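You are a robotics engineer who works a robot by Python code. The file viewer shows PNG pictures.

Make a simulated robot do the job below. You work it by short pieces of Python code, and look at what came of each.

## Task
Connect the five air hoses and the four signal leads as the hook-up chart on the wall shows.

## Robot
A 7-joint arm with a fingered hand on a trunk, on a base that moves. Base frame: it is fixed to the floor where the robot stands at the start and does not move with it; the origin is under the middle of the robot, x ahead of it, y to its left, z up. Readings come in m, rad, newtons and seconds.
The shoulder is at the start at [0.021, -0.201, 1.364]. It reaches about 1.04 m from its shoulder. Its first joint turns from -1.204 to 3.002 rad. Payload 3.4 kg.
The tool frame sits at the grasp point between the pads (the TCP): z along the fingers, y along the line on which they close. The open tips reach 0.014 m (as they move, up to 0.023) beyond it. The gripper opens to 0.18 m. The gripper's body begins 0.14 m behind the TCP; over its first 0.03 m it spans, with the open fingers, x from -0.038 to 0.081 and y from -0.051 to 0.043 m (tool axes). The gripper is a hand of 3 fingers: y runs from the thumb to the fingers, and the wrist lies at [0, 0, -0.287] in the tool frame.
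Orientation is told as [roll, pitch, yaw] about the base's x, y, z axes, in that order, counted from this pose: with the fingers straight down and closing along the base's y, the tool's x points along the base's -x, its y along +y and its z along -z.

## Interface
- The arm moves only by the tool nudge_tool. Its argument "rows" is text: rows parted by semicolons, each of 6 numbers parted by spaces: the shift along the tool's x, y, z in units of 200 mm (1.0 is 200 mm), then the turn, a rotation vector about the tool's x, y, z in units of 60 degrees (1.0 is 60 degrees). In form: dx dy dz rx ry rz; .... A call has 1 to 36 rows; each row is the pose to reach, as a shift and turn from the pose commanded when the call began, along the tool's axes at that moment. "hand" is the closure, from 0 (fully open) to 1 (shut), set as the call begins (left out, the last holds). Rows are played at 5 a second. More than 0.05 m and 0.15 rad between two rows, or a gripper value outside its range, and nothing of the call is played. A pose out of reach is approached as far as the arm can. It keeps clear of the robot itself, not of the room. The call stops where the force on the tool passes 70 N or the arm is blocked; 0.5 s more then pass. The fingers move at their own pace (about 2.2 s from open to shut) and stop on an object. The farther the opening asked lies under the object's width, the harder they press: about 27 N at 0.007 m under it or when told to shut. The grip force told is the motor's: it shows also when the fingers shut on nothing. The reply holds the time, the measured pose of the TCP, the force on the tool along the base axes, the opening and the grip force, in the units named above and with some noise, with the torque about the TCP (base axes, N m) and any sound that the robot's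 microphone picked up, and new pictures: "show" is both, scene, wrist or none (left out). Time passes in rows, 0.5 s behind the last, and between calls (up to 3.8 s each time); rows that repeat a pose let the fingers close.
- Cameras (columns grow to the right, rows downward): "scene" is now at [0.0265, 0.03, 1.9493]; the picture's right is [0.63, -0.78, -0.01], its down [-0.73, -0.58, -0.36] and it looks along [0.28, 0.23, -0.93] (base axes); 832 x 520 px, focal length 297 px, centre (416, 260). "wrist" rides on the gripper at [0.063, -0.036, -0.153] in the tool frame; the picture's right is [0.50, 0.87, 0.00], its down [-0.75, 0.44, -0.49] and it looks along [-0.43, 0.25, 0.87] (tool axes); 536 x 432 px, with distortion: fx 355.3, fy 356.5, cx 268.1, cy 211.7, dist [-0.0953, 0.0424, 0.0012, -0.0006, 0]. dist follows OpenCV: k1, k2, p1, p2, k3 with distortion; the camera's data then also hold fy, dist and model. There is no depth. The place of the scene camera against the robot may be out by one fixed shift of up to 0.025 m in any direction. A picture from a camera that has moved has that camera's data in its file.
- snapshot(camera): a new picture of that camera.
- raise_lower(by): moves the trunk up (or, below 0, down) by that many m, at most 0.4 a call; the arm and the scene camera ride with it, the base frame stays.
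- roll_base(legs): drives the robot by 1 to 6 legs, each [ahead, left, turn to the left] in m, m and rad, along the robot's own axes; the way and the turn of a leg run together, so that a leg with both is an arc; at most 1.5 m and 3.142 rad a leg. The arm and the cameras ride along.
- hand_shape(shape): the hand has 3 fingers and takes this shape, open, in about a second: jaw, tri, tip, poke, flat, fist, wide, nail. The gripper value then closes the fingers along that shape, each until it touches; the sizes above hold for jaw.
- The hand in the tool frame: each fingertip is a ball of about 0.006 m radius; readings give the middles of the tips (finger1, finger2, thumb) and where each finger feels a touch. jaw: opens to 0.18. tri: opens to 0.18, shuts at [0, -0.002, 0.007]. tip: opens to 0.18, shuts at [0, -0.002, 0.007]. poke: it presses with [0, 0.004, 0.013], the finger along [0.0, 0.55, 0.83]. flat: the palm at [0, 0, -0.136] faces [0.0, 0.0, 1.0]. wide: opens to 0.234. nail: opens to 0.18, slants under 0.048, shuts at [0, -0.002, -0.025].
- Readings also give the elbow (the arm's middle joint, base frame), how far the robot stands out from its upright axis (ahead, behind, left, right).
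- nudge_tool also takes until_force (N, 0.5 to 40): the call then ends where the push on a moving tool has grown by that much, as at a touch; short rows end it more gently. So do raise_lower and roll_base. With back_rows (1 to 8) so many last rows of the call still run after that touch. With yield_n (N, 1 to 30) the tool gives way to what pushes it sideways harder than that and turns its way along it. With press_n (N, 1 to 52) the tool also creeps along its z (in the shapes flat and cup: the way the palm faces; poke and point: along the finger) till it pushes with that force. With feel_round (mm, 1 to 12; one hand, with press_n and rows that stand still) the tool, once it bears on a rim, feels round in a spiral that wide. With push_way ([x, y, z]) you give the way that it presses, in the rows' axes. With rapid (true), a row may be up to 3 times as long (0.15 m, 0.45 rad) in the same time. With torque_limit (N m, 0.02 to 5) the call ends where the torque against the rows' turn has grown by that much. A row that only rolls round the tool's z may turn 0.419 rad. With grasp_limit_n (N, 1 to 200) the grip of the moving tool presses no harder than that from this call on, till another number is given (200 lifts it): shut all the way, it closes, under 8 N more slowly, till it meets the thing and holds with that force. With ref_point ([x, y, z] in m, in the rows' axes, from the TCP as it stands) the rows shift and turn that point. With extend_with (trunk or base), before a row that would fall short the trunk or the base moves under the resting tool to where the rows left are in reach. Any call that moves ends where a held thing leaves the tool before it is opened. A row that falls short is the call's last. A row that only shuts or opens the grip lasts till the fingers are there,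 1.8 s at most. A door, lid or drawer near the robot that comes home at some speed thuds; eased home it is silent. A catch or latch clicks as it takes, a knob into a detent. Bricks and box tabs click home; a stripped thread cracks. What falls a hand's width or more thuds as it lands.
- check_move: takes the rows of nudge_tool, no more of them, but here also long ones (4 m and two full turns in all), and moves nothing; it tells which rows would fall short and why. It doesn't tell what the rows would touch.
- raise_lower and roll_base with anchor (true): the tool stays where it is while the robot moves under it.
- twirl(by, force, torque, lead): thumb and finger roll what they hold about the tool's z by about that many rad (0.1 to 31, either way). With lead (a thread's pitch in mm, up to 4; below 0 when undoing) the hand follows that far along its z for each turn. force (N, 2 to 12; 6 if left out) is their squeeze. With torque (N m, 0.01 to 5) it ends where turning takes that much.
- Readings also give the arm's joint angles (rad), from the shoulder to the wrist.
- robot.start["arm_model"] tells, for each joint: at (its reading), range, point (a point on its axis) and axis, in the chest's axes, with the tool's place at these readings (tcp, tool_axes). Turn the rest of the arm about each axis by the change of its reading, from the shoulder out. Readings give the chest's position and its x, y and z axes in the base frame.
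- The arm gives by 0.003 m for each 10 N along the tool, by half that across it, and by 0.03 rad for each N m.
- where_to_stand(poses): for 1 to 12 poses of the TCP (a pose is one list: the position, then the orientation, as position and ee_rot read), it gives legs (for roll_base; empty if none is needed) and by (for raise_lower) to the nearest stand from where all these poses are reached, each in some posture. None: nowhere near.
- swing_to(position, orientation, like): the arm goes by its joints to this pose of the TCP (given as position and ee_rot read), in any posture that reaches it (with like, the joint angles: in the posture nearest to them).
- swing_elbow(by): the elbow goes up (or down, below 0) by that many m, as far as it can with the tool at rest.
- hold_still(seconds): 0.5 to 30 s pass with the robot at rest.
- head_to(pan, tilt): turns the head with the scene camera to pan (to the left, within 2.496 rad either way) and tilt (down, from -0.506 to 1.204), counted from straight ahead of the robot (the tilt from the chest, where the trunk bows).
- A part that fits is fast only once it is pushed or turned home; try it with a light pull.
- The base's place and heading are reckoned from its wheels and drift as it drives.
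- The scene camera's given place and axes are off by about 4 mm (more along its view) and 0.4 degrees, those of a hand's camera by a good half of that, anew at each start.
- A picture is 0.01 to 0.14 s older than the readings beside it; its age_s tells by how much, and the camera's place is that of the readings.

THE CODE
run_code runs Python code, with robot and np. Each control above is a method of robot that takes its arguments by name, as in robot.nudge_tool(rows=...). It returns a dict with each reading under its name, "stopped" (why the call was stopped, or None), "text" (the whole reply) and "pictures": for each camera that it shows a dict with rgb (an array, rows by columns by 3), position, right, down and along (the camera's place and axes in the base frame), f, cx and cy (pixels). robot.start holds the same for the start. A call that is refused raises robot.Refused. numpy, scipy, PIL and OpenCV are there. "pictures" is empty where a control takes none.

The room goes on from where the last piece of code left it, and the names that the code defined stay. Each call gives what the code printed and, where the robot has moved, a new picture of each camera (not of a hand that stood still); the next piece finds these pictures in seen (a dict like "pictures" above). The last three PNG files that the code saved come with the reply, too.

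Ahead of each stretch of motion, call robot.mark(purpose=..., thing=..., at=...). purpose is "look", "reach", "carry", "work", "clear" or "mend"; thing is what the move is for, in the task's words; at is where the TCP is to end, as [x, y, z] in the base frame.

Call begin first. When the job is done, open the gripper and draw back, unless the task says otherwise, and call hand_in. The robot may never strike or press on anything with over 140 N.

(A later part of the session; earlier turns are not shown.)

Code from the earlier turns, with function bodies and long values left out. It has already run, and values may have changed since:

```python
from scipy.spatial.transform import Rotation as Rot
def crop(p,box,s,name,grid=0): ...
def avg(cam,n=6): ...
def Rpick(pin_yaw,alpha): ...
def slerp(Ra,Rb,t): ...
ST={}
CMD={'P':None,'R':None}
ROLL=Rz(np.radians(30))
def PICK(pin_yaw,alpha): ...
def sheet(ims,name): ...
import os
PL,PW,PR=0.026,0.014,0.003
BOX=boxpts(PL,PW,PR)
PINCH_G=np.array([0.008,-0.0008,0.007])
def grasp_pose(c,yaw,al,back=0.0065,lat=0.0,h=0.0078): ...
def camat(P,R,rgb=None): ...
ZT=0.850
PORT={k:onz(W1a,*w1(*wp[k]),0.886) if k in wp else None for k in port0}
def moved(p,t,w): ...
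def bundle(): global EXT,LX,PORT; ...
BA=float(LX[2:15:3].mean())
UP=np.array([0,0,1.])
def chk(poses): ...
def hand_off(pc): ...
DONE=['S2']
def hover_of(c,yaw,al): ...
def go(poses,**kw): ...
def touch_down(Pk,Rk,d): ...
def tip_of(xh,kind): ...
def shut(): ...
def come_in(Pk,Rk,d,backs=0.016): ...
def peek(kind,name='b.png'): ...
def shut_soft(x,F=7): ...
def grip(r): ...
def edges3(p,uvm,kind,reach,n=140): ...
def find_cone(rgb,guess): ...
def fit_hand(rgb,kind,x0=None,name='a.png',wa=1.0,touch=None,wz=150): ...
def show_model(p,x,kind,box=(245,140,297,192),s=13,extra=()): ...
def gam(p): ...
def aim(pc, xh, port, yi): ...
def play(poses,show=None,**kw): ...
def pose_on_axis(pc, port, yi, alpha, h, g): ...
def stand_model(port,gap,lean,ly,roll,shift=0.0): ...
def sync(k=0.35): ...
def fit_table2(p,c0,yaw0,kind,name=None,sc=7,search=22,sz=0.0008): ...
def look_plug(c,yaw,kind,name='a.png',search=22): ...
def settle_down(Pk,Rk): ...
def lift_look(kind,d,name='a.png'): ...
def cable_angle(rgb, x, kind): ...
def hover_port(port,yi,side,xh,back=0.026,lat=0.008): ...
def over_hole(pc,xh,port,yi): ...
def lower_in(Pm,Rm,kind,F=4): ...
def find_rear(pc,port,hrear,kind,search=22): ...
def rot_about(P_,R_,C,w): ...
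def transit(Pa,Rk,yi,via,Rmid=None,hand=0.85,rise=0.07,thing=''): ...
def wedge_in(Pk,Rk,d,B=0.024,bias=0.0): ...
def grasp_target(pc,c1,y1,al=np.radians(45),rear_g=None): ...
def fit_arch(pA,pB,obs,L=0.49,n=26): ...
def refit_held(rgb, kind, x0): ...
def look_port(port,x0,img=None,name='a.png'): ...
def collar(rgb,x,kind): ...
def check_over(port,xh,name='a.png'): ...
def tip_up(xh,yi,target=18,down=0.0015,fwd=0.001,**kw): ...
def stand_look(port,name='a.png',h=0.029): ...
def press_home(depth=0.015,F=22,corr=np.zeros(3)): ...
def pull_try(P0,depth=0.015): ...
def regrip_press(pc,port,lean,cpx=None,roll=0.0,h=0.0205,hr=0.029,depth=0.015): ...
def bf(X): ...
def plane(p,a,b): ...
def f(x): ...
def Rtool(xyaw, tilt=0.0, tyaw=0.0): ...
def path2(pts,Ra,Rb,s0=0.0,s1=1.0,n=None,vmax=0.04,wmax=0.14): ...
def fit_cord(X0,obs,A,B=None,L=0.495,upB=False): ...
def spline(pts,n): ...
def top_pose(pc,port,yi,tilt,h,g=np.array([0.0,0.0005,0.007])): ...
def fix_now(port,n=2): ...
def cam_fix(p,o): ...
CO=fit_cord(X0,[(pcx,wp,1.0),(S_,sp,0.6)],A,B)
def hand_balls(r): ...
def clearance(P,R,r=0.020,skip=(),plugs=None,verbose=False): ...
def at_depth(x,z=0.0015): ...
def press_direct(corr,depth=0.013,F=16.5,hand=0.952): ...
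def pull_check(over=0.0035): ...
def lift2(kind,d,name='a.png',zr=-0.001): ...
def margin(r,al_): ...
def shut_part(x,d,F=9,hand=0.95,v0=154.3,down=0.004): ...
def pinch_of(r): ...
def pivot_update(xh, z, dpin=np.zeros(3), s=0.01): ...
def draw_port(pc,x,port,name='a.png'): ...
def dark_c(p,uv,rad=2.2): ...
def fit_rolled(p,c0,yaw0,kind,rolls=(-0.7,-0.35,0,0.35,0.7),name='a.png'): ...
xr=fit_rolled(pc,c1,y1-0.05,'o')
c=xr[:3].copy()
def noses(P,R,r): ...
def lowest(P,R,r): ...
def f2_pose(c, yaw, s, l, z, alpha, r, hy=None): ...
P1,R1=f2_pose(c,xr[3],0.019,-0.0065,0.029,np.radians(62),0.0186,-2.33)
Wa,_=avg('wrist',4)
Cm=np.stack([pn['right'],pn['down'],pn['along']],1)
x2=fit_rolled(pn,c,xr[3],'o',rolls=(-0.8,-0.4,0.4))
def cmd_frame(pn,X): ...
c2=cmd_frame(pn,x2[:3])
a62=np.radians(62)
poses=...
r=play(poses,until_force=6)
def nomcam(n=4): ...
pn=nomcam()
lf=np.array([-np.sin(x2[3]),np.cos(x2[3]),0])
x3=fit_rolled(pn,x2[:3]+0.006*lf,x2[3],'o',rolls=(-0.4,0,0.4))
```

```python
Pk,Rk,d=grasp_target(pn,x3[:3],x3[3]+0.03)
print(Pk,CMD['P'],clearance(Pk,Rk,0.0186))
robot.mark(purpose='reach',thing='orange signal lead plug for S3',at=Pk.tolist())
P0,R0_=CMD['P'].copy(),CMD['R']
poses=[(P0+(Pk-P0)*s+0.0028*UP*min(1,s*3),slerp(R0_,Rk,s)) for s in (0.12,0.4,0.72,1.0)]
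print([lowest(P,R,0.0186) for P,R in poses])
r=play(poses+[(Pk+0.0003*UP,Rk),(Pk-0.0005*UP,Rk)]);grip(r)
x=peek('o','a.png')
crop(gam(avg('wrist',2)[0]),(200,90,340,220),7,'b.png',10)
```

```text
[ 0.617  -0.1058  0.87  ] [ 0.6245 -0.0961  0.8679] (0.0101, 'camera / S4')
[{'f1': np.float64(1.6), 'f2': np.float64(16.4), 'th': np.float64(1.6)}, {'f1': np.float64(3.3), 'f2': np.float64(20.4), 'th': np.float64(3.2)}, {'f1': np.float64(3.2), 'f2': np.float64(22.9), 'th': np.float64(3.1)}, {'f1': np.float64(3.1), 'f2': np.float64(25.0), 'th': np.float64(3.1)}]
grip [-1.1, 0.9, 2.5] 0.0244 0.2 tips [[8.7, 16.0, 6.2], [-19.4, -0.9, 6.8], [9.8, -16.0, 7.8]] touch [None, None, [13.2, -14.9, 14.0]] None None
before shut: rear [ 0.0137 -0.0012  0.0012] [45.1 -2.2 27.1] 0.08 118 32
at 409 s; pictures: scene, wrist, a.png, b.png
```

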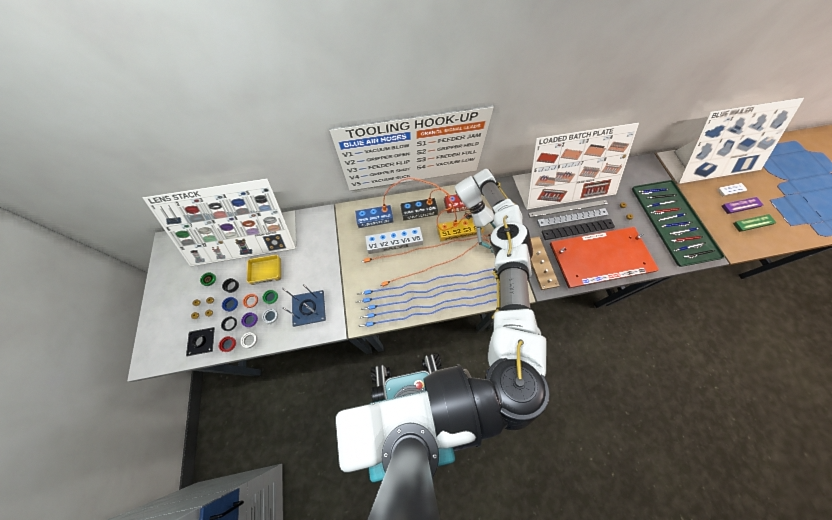

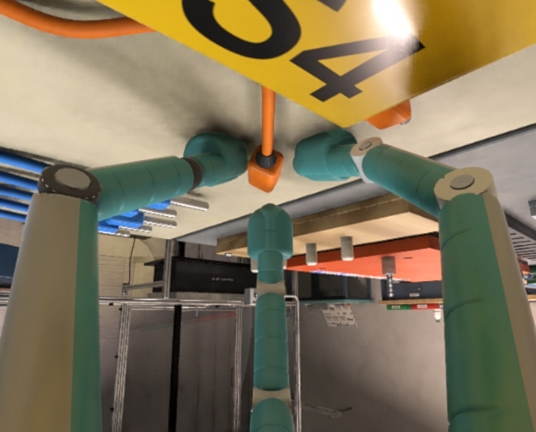

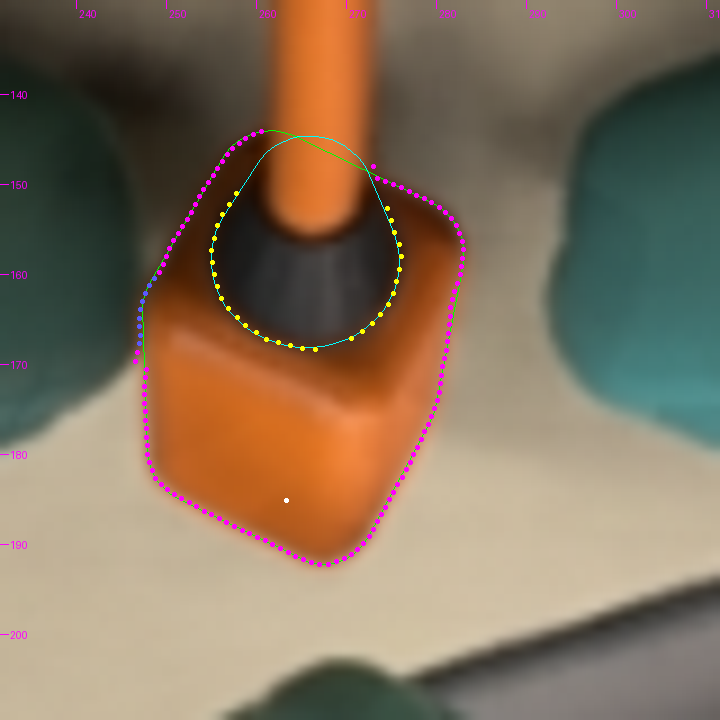

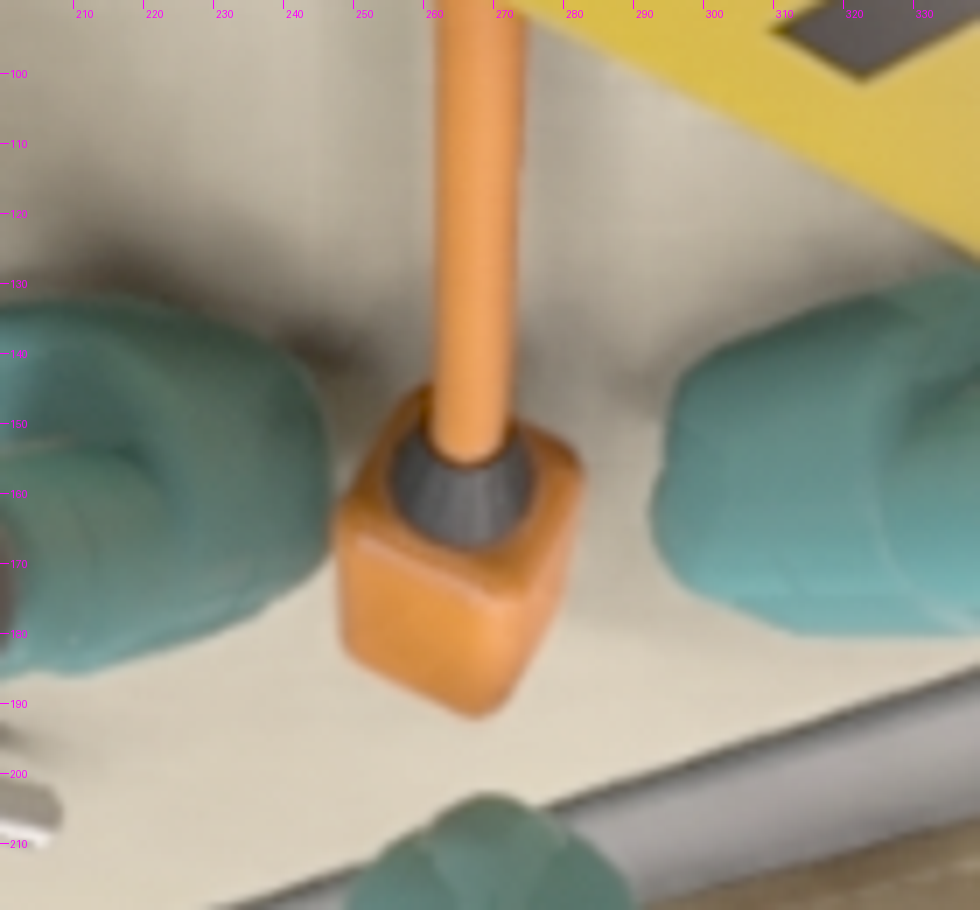

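```python
P0=CMD['P'].copy();R_=CMD['R'];sh=0.001*d
r=play([(P0+sh-h*0.004*UP,R_) for h in (0.55,0.9,1,1,1)],hand=0.95,grasp_limit_n=15)
grip(r);print('margin',margin(r,np.radians(43)))
x=peek('o','a.png')
crop(gam(avg('wrist',2)[0]),(220,110,320,210),8,'b.png',10)
```

```text
grip [-0.2, 0.2, 3.0] 0.0156 15.4 tips [[5.4, 11.5, 6.1], [-10.4, 0.6, 6.6], [4.7, -8.6, 6.4]] touch [[5.7, 9.1, 7.2], [-8.4, 1.9, 11.4], [4.4, -5.4, 5.2]] None None
margin 6.3
before shut: rear [ 0.0128  0.0032 -0.0019] [43.5 -1.7 -2.2] 0.34 35 29
at 412 s; pictures: scene, wrist, a.png, b.png
```

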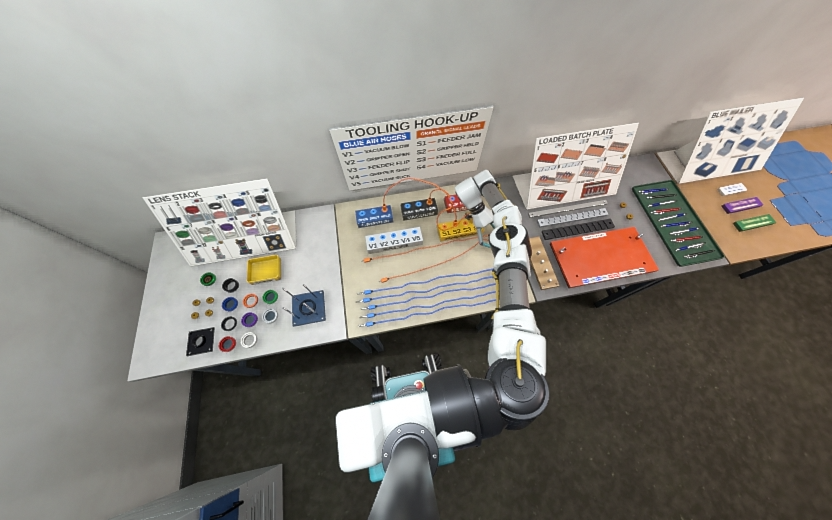

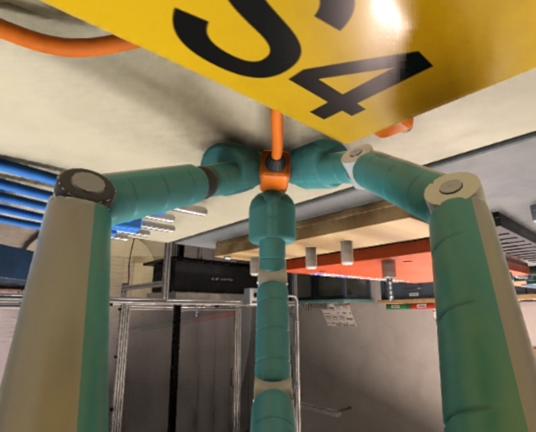

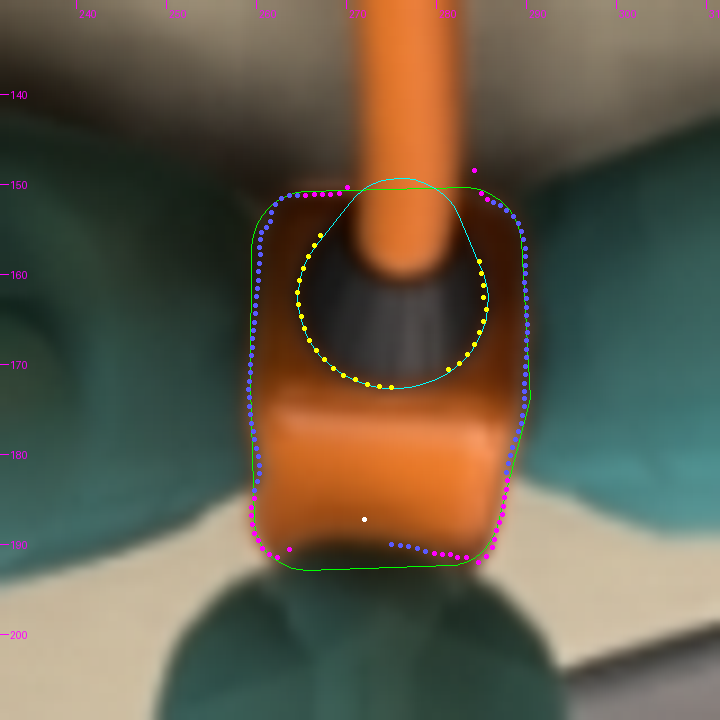

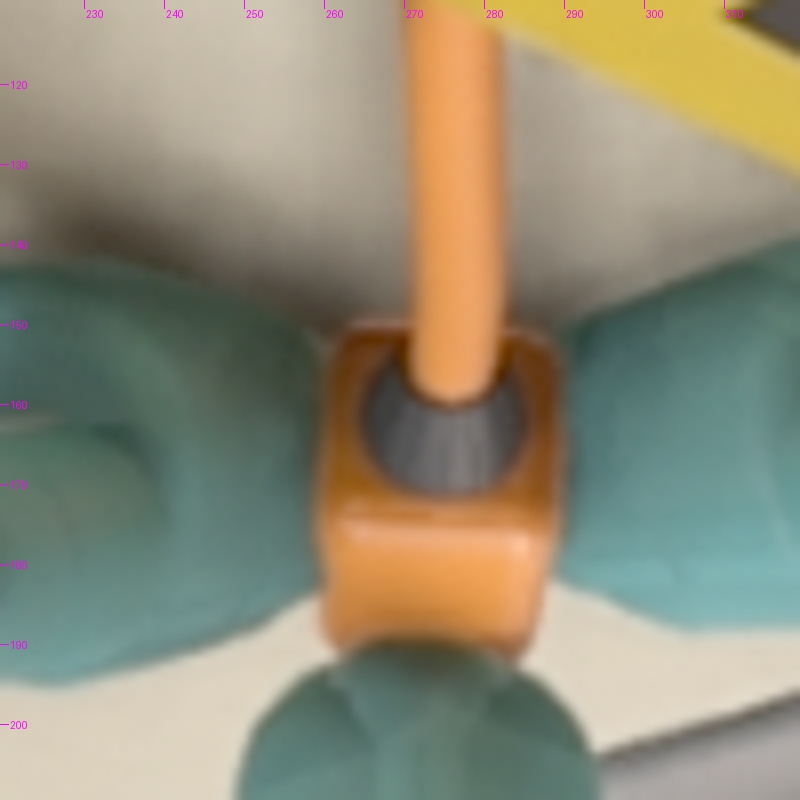

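```python
robot.mark(purpose='carry',thing='orange signal lead plug to S3',at=(PORT['S3']+0.04*UP).tolist())
xh,Wb=lift2('o',-2.0*d,'a.png',zr=-0.001)
S_,_=avg('scene',3);crop(S_,(400,160,540,280),7,'b.png',10)
```

```text
grip [-0.9, 0.2, 0.1] 0.0147 10.8 tips [[6.8, 10.5, 5.8], [-8.8, 0.8, 6.7], [6.1, -10.0, 5.3]] touch [[7.3, 7.7, 6.9], [-6.3, 0.5, 10.8], [5.7, -5.5, 5.8]] None None
held [ 0.014   0.0012 -0.001 ] [44.1  3.2  2.5] [-0.011   0.0032  0.0249] [np.float64(0.14253203052561503), 45, 30]
at 413 s; pictures: scene, wrist, a.png, b.png
```

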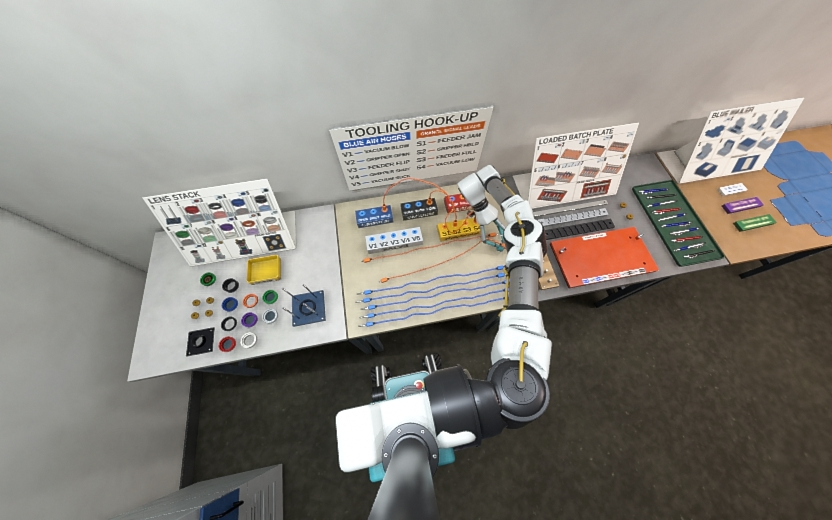

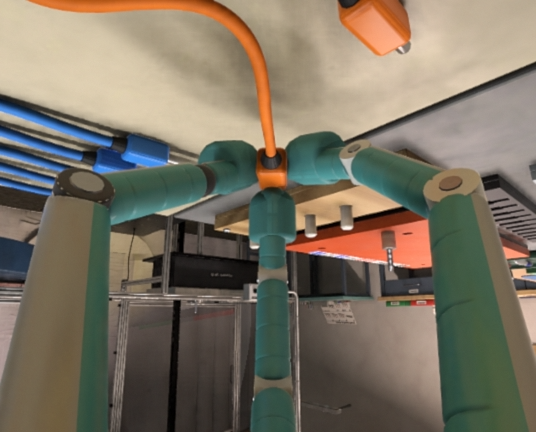

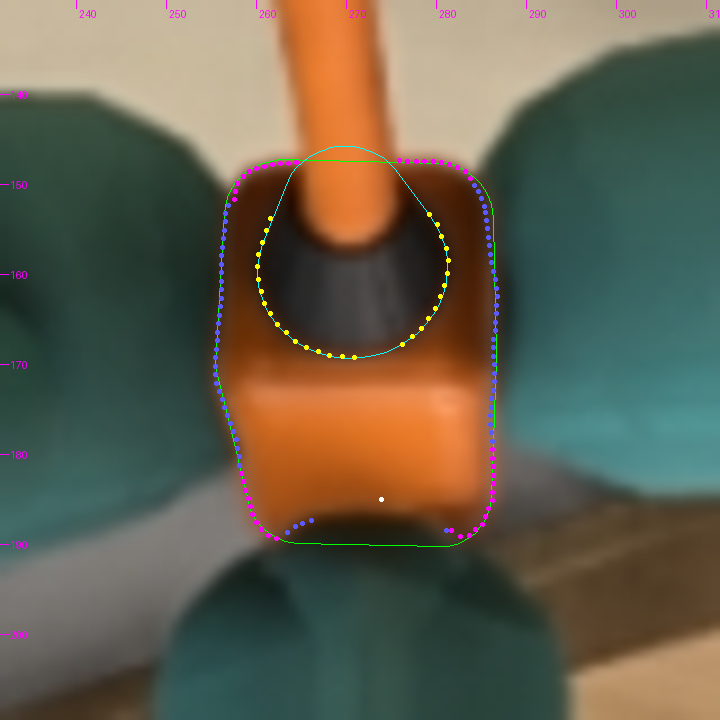

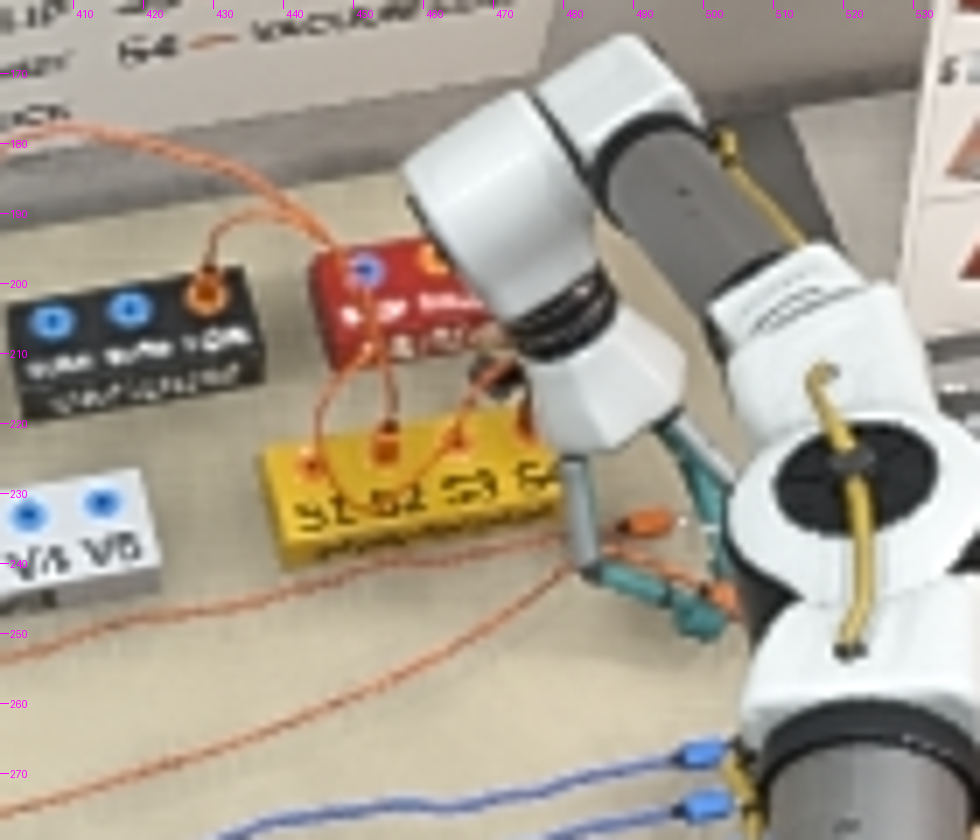

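```python
for k,v in list(globals().items()):
    if isinstance(v,np.ndarray) and v.ndim==2 and v.shape[1]==3 and 10<v.shape[0]<200 and 0.3<np.mean(v[:,0])<1: print(k,v.shape,v[0],v[-1])
import linecache
ks=[k for k in linecache.cache if 'site-packages' not in k and 'python' not in k];print(len(ks),ks[-5:])
```

```text
ring (48, 3) [0.8469 0.1677 0.8917] [0.8468 0.1672 0.8917]
c_ (48, 3) [ 0.7307 -0.0046  0.9199] [ 0.7305 -0.0052  0.9201]
A1 (26, 3) [0.8205 0.3612 0.9257] [0.7236 0.0731 0.9257]
X0 (26, 3) [ 0.734  -0.0143  0.9257] [0.9215 0.0821 0.8821]
CO (26, 3) [ 0.734  -0.0143  0.9257] [0.9237 0.0831 0.881 ]
big (48, 3) [0.8548 0.1677 0.8917] [0.8547 0.1662 0.8917]
183 ['code178', 'code179', 'code180', 'code181', 'code182']
at 413 s; pictures: none, as the robot has not moved
```

```python
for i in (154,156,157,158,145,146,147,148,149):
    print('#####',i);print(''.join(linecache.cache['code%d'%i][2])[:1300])
print(np.array([bf(q) for q in CO]).round(3))
```

```text
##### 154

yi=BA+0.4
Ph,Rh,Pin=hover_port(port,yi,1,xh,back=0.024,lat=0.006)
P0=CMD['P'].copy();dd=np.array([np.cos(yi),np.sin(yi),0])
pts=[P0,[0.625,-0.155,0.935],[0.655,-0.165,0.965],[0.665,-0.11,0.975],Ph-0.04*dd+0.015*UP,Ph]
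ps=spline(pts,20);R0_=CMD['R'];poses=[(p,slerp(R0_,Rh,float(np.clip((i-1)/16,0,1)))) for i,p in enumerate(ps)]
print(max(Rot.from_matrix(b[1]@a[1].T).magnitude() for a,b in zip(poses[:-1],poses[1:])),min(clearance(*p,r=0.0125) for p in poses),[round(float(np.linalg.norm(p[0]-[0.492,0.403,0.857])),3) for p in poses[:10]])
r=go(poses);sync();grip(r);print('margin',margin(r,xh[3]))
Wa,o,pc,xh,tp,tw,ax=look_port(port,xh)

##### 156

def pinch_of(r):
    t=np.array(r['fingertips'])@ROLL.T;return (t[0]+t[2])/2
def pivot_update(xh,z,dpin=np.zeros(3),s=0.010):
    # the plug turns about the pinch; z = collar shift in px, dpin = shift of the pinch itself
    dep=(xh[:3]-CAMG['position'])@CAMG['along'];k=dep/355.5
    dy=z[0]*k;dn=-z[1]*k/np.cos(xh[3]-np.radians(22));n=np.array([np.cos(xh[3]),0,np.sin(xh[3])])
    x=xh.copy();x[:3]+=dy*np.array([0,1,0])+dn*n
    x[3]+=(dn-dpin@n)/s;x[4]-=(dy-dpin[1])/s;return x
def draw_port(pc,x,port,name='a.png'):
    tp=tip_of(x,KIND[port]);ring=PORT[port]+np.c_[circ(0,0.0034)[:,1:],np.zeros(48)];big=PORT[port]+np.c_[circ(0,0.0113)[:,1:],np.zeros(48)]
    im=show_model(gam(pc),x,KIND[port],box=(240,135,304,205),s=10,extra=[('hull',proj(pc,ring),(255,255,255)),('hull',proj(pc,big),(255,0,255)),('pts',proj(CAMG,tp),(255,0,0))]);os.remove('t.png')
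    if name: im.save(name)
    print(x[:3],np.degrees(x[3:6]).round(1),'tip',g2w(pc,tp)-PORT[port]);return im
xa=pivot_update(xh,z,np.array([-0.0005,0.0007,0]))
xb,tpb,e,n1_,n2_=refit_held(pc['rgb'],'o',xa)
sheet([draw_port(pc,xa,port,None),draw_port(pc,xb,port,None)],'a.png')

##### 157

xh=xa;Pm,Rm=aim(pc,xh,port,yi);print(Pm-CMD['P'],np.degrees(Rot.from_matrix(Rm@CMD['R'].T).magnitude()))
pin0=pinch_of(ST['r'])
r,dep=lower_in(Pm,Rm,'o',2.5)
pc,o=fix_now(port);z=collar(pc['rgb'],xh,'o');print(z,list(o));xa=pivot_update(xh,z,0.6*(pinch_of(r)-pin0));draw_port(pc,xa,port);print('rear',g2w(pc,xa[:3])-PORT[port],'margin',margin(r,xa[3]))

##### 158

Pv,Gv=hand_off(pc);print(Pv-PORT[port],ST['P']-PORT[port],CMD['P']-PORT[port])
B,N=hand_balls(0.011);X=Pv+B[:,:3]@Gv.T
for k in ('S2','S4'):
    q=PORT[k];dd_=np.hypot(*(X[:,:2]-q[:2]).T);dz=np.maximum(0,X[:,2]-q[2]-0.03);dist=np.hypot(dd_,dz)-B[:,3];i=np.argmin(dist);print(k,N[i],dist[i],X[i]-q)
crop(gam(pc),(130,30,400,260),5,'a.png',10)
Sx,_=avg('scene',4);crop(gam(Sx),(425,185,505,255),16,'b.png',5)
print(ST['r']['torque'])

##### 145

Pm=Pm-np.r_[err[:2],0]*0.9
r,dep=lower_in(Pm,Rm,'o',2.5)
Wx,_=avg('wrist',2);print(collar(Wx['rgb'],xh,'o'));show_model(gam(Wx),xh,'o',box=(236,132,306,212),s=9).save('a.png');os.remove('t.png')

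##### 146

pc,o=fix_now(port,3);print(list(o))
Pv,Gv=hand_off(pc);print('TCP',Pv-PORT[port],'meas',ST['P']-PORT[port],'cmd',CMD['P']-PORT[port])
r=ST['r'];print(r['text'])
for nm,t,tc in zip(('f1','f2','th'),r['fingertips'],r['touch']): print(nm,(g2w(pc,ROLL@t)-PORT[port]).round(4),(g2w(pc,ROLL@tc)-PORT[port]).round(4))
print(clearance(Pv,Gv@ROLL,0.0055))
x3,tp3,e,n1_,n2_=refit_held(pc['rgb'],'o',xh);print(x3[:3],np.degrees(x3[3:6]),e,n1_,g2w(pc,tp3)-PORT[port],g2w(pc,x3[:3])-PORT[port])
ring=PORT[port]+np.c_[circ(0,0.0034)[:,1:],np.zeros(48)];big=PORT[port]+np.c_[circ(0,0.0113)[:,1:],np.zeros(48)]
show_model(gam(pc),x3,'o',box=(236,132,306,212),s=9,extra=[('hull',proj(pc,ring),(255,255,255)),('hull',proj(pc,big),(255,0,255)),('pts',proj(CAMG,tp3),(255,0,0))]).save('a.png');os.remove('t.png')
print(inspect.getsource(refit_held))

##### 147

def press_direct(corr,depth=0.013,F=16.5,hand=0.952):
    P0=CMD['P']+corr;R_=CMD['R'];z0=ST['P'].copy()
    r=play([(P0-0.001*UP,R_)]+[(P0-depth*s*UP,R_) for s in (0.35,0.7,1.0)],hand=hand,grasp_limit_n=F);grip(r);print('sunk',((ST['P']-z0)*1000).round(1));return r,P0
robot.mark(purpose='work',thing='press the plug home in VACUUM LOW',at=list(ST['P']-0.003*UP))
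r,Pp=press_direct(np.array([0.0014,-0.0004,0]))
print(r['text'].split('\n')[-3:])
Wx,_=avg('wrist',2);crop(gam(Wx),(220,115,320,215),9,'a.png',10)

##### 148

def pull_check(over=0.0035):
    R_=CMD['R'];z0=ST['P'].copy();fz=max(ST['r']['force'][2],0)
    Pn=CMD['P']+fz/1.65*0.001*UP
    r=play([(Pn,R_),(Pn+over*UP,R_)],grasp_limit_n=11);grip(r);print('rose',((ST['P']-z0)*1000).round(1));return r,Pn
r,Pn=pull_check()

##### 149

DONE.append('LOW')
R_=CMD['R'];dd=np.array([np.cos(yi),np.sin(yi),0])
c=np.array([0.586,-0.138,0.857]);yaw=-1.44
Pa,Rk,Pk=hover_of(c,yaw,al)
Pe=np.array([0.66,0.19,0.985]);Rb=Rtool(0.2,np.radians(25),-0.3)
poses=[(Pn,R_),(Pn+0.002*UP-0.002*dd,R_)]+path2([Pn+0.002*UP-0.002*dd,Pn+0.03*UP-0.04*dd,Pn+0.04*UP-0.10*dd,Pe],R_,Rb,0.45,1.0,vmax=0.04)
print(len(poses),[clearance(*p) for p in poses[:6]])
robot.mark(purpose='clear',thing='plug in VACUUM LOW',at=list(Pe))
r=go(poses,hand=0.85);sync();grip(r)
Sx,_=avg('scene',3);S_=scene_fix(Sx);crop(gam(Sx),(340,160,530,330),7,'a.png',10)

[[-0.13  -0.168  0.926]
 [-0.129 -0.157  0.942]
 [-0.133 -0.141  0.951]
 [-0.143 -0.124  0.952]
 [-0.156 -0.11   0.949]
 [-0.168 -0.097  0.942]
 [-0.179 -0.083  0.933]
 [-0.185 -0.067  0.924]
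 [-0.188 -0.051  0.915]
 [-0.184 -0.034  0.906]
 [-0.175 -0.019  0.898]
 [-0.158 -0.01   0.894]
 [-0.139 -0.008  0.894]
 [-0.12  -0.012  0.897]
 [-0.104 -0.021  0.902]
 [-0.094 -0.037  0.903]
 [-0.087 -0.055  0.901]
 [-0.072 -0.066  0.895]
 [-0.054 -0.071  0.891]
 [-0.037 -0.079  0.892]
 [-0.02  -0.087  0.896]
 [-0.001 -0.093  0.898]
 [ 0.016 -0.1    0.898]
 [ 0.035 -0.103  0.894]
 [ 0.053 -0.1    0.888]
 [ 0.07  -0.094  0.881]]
at 413 s; pictures: none, as the robot has not moved
```

```python
port='S3';yi=BA+0.4
xg=xh.copy();xg[3]=np.radians(30);xg[4]=0
Ph,Rh,Pin=hover_port(port,yi,1,xg,back=0.024,lat=0.006)
P0=CMD['P'].copy();dd=np.array([np.cos(yi),np.sin(yi),0]);R0_=CMD['R']
pts=[P0,[0.625,-0.125,0.93],[0.65,-0.125,0.965],[0.66,-0.08,0.985],Ph-0.035*dd+0.025*UP,Ph+0.003*UP]
ps=spline(pts,17);POSES=[(p,slerp(R0_,Rh,float(np.clip((i-0.5)/13.5,0,1)))) for i,p in enumerate(ps)]
print(max(Rot.from_matrix(b[1]@a[1].T).magnitude() for a,b in zip(POSES[:-1],POSES[1:])),min(clearance(*p,r=0.0125) for p in POSES),chk(POSES))
r=go(POSES[:6],hand=0.968,grasp_limit_n=16);grip(r)
Wb,_=avg('wrist',3);x0=xh.copy();x0[3]=np.radians(35)
xh2,tp,*e_=fit_hand(Wb['rgb'],'o',x0,'a.png',wz=2000);print('held',xh2[:3],np.degrees(xh2[3:6]).round(1),tp,e_,margin(r,xh2[3]))
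```

```text
0.09940329377806945 (0.0219, 'f1 thimble / S4 collar') every row is in reach
grip [-0.2, 1.6, -0.9] 0.0156 14.3 tips [[6.6, 10.3, 6.0], [-8.7, -0.3, 6.6], [5.3, -9.0, 6.0]] touch [[6.8, 7.5, 5.6], [-8.0, 0.0, 11.3], [5.6, -6.7, 6.6]] None None
held [ 0.0133  0.0014 -0.0009] [43.3  2.2  4.3] [-0.0113  0.0028  0.0253] [np.float64(0.14586362271910502), 43, 33] 6.7
at 415 s; pictures: scene, wrist, a.png
```

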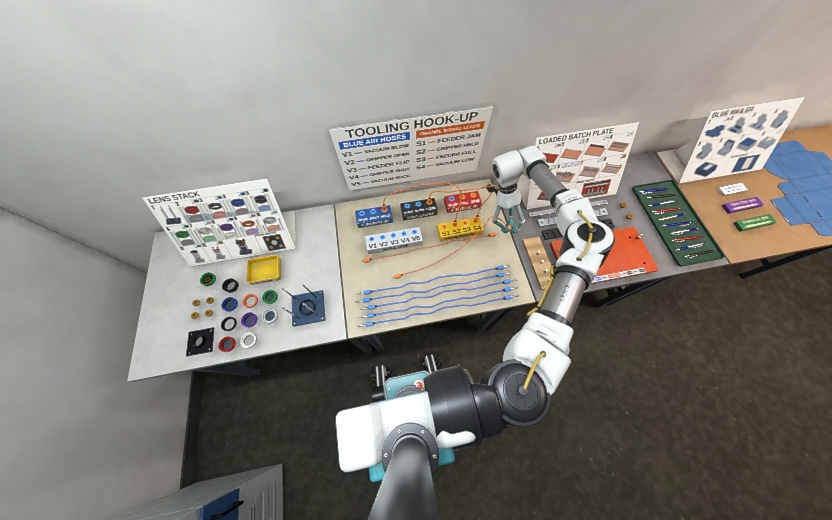

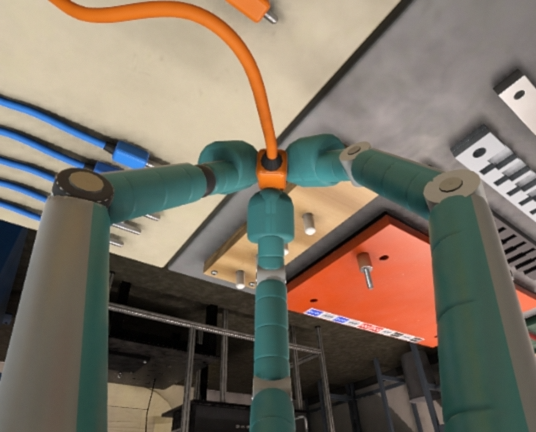

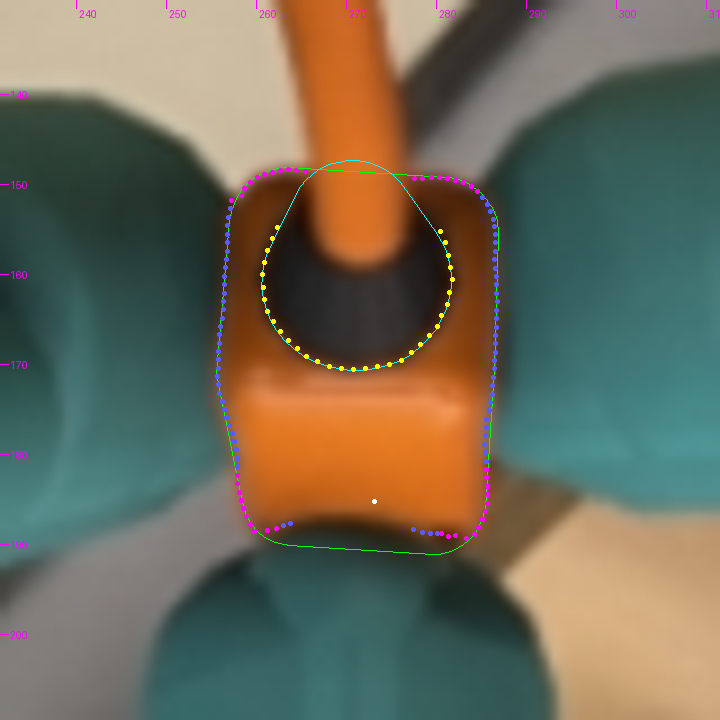

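```python
xh=xh2
for y_ in (BA+0.6,BA+0.4,BA+0.2,BA,BA-0.2):
    Ph,Rh,Pin=hover_port(port,y_,1,xh);print(round(y_-BA,2),clearance(Pin+0.008*UP,Rh,0.0105),clearance(Ph,Rh,0.0105))
yi=BA+0.2;dd=np.array([np.cos(yi),np.sin(yi),0])
Ph,Rh,Pin=hover_port(port,yi,1,xh,back=0.022,lat=0.004)
P0=CMD['P'].copy();R0_=CMD['R'];print(P0,Ph)
ps=spline([P0,[0.655,-0.085,0.985],Ph-0.03*dd+0.032*UP,Ph+0.002*UP],14);poses=[(p,slerp(R0_,Rh,float(np.clip((i+0.6)/11,0,1)))) for i,p in enumerate(ps)]
print(max(Rot.from_matrix(b[1]@a[1].T).magnitude() for a,b in zip(poses[:-1],poses[1:])),min(clearance(*p,r=0.0125) for p in poses),chk(poses))
r=go(poses,grasp_limit_n=13);sync();grip(r);print('margin',margin(r,xh[3]))
Wa,o,pc,xh3,tp,tw,ax=look_port(port,xh)
```

```text
0.6 (0.0027, 'f2 thimble / block') (0.018, 'f1 thimble / S4')
0.4 (0.0027, 'f2 thimble / block') (0.0207, 'f2 thimble / block')
0.2 (0.0027, 'f2 thimble / block') (0.0208, 'f2 thimble / block')
0.0 (0.0027, 'f2 thimble / block') (0.0207, 'f2 thimble / block')
-0.2 (0.0027, 'f2 thimble / block') (0.0152, 'th thimble / S2 collar')
[ 0.6488 -0.126   0.9633] [0.6975 0.0251 0.934 ]
0.1067493233434502 (0.0214, 'f2 thimble / block') every row is in reach
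grip [0.4, -0.7, -0.4] 0.0111 8.8 tips [[0.9, 12.1, 5.5], [-1.2, -0.3, 2.9], [5.0, -8.3, 7.4]] touch [[1.1, 8.7, 6.5], [3.1, 1.2, 6.7], [3.8, -6.1, 6.1]] None pop
margin -0.8
in hand [ 0.0138  0.0043 -0.0011] [42.9  1.5  5.3] res 0.23 22 30 | ports ['S1', 'JAM'] [ 0.0007 -0.0007 -0.0012 -0.0038 -0.0016  0.0065] 0.08 
 tip-port [-0.0188 -0.0041  0.0154] axis [ 0.0017  0.0092 -1.    ]
at 419 s; pictures: scene, wrist, a.png
```

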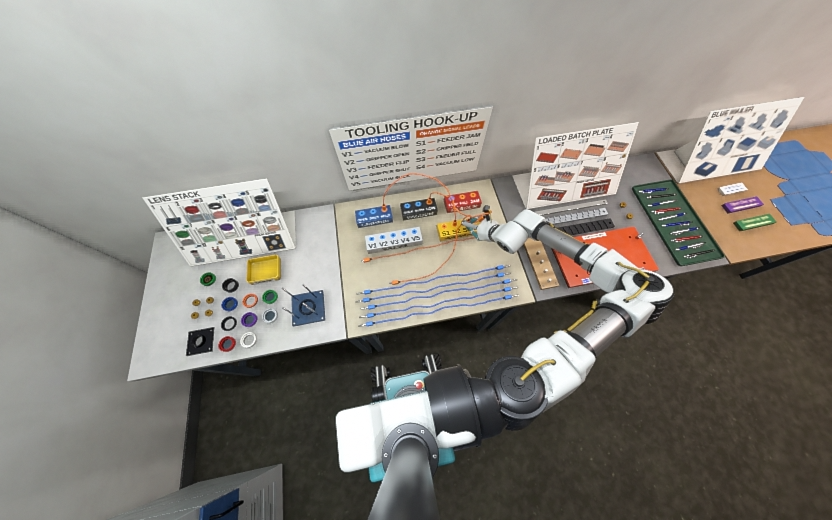

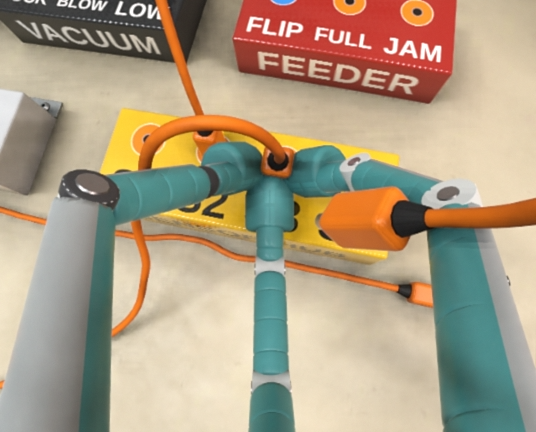

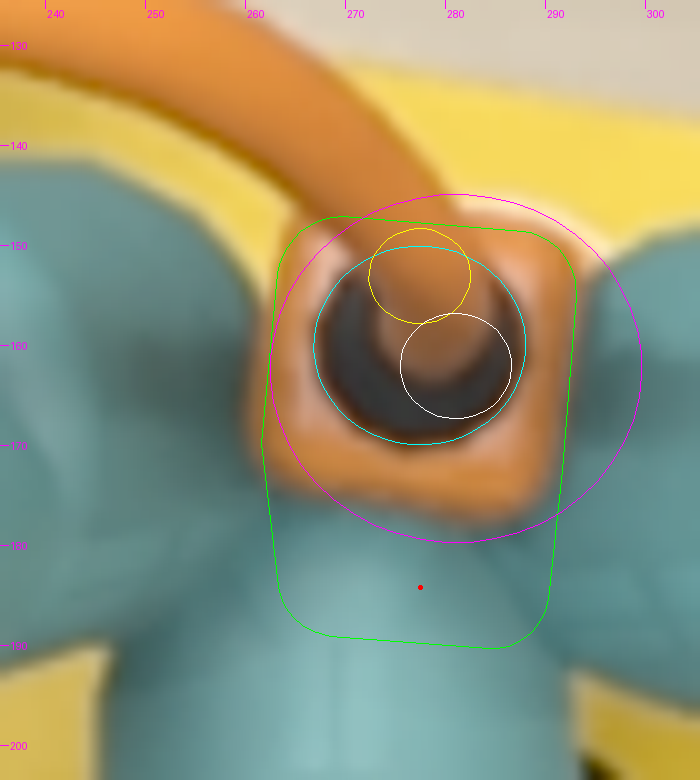

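```python
S_,_=avg('scene',8);crop(gam(S_),(370,160,540,300),7.5,'a.png',10)
Wa,_=avg('wrist',4);crop(gam(Wa),(0,0,536,432),2.2,'b.png',20)
crop(gam(S_),(440,185,520,255),15,'c.png',5)
print(ST['r']['text'])
```

```text
time: 419.0
position: [0.6997, 0.0262, 0.9354]
ee_rot: [-0.479, 0.612, 2.77]
force: [0.4, -0.7, -0.4]
torque: [0.02, 0.01, 0.01]
width: 0.0111
gripper_force: 8.8
shape: tip
fingertips: [[0.0068, 0.01, 0.0055], [-0.0012, 0.0004, 0.0029], [0.0002, -0.0097, 0.0074]]
touch: [[0.0053, 0.007, 0.0065], [0.0033, -0.0005, 0.0067], [0.0002, -0.0072, 0.0061]]
joint angles: [1.281, 1.292, -1.702, 1.693, -2.044, 0.445, -0.546]
elbow: [0.2569, -0.23, 1.3106]
joints allow a turn about the tool's z of: [3.665, -2.967]
trunk travel left (down, up): [-0.462, 0.081]
robot x, y, heading: [0.0379, 0.3071, 0.13]
stands out: [0.637, 0.267, 0.258, 0.639]
chest position: [0.0429, 0.2989, 1.353]
chest axes: [[0.992, 0.1261, -0.0059], [-0.1261, 0.992, 0.0059], [0.0066, -0.0051, 1.0]]
head pan, tilt: [-0.199, 1.15]
heard: pop
at 419 s; pictures: a.png, b.png, c.png
```

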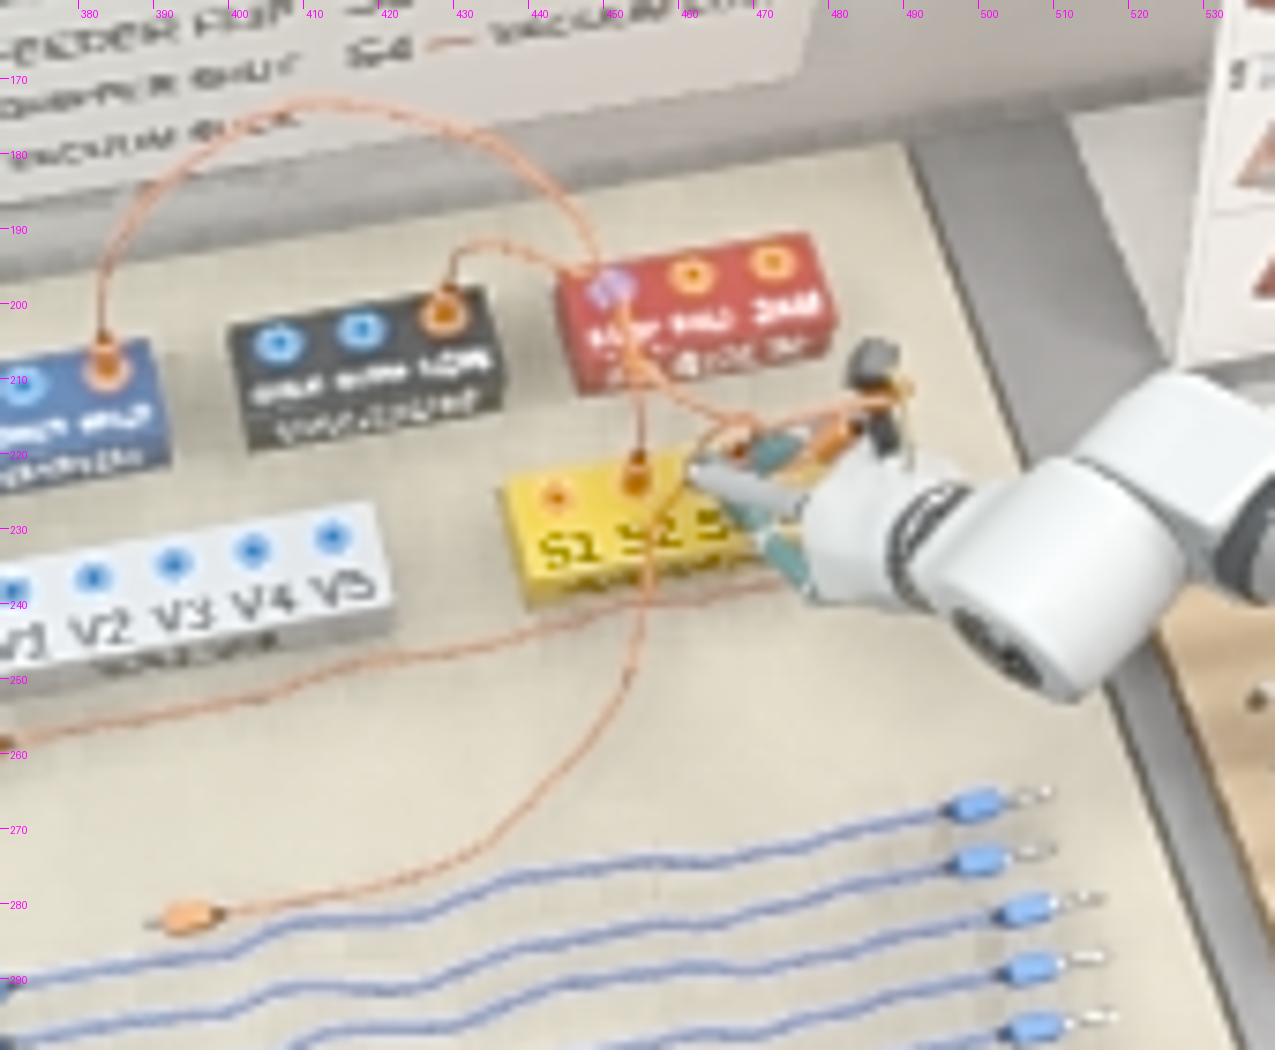

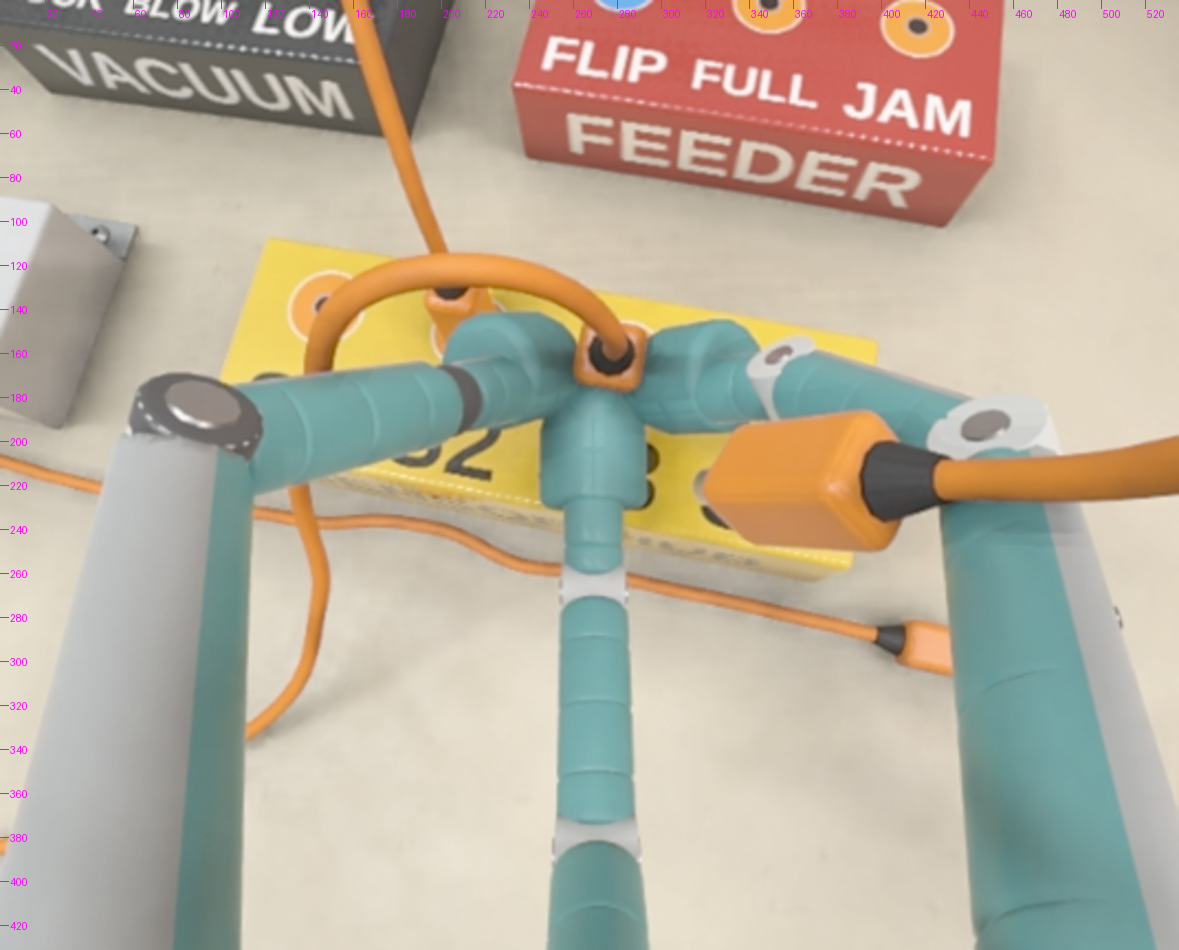

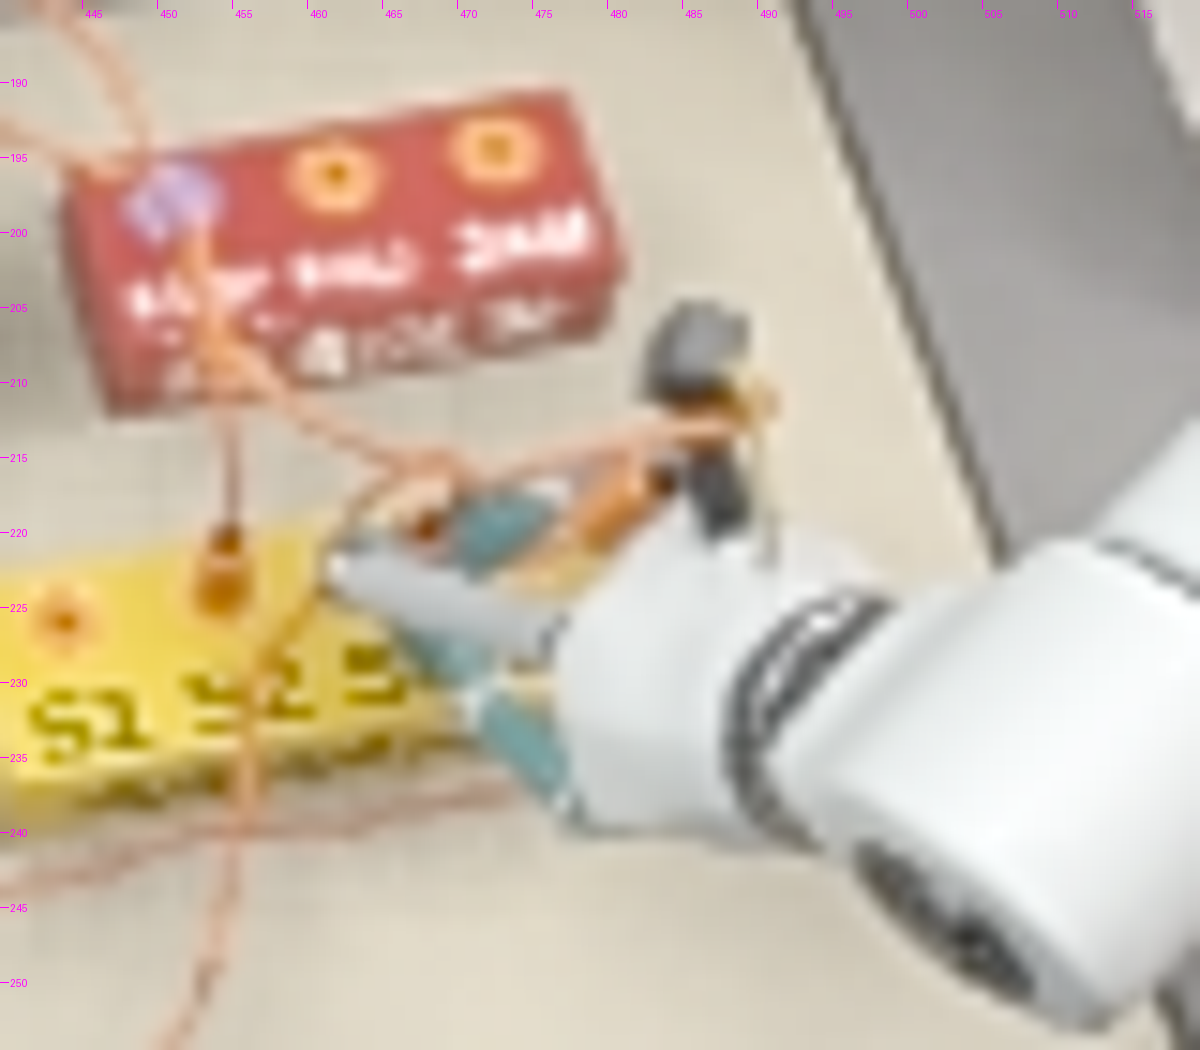

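```python
DONE.remove('S4')
Wa,_=avg('wrist',10)
x0=np.r_[0.0136,0.0043,-0.001,np.radians(27),np.radians(-2),np.radians(7),0.00482]
xa,tp,e,n1_,n2_=refit_held(Wa['rgb'],'o',x0);print(xa[:3],np.degrees(xa[3:6]),e,n1_,n2_)
a=show_model(gam(Wa),xa,'o',box=(252,138,302,188),s=12);b=crop(gam(Wa),(252,138,302,188),12,'t.png',5)
c_=show_model(gam(Wb),xh2,'o',box=(246,142,296,192),s=12);e_=crop(gam(Wb),(246,142,296,192),12,'t.png',5)
sheet([a,b],'a.png');sheet([c_,e_],'b.png');os.remove('t.png')
```

```text
[ 0.0138  0.0044 -0.0011] [30.7288 -4.1956 11.4801] 0.20950276604134166 31 25
at 419 s; pictures: a.png, b.png
```

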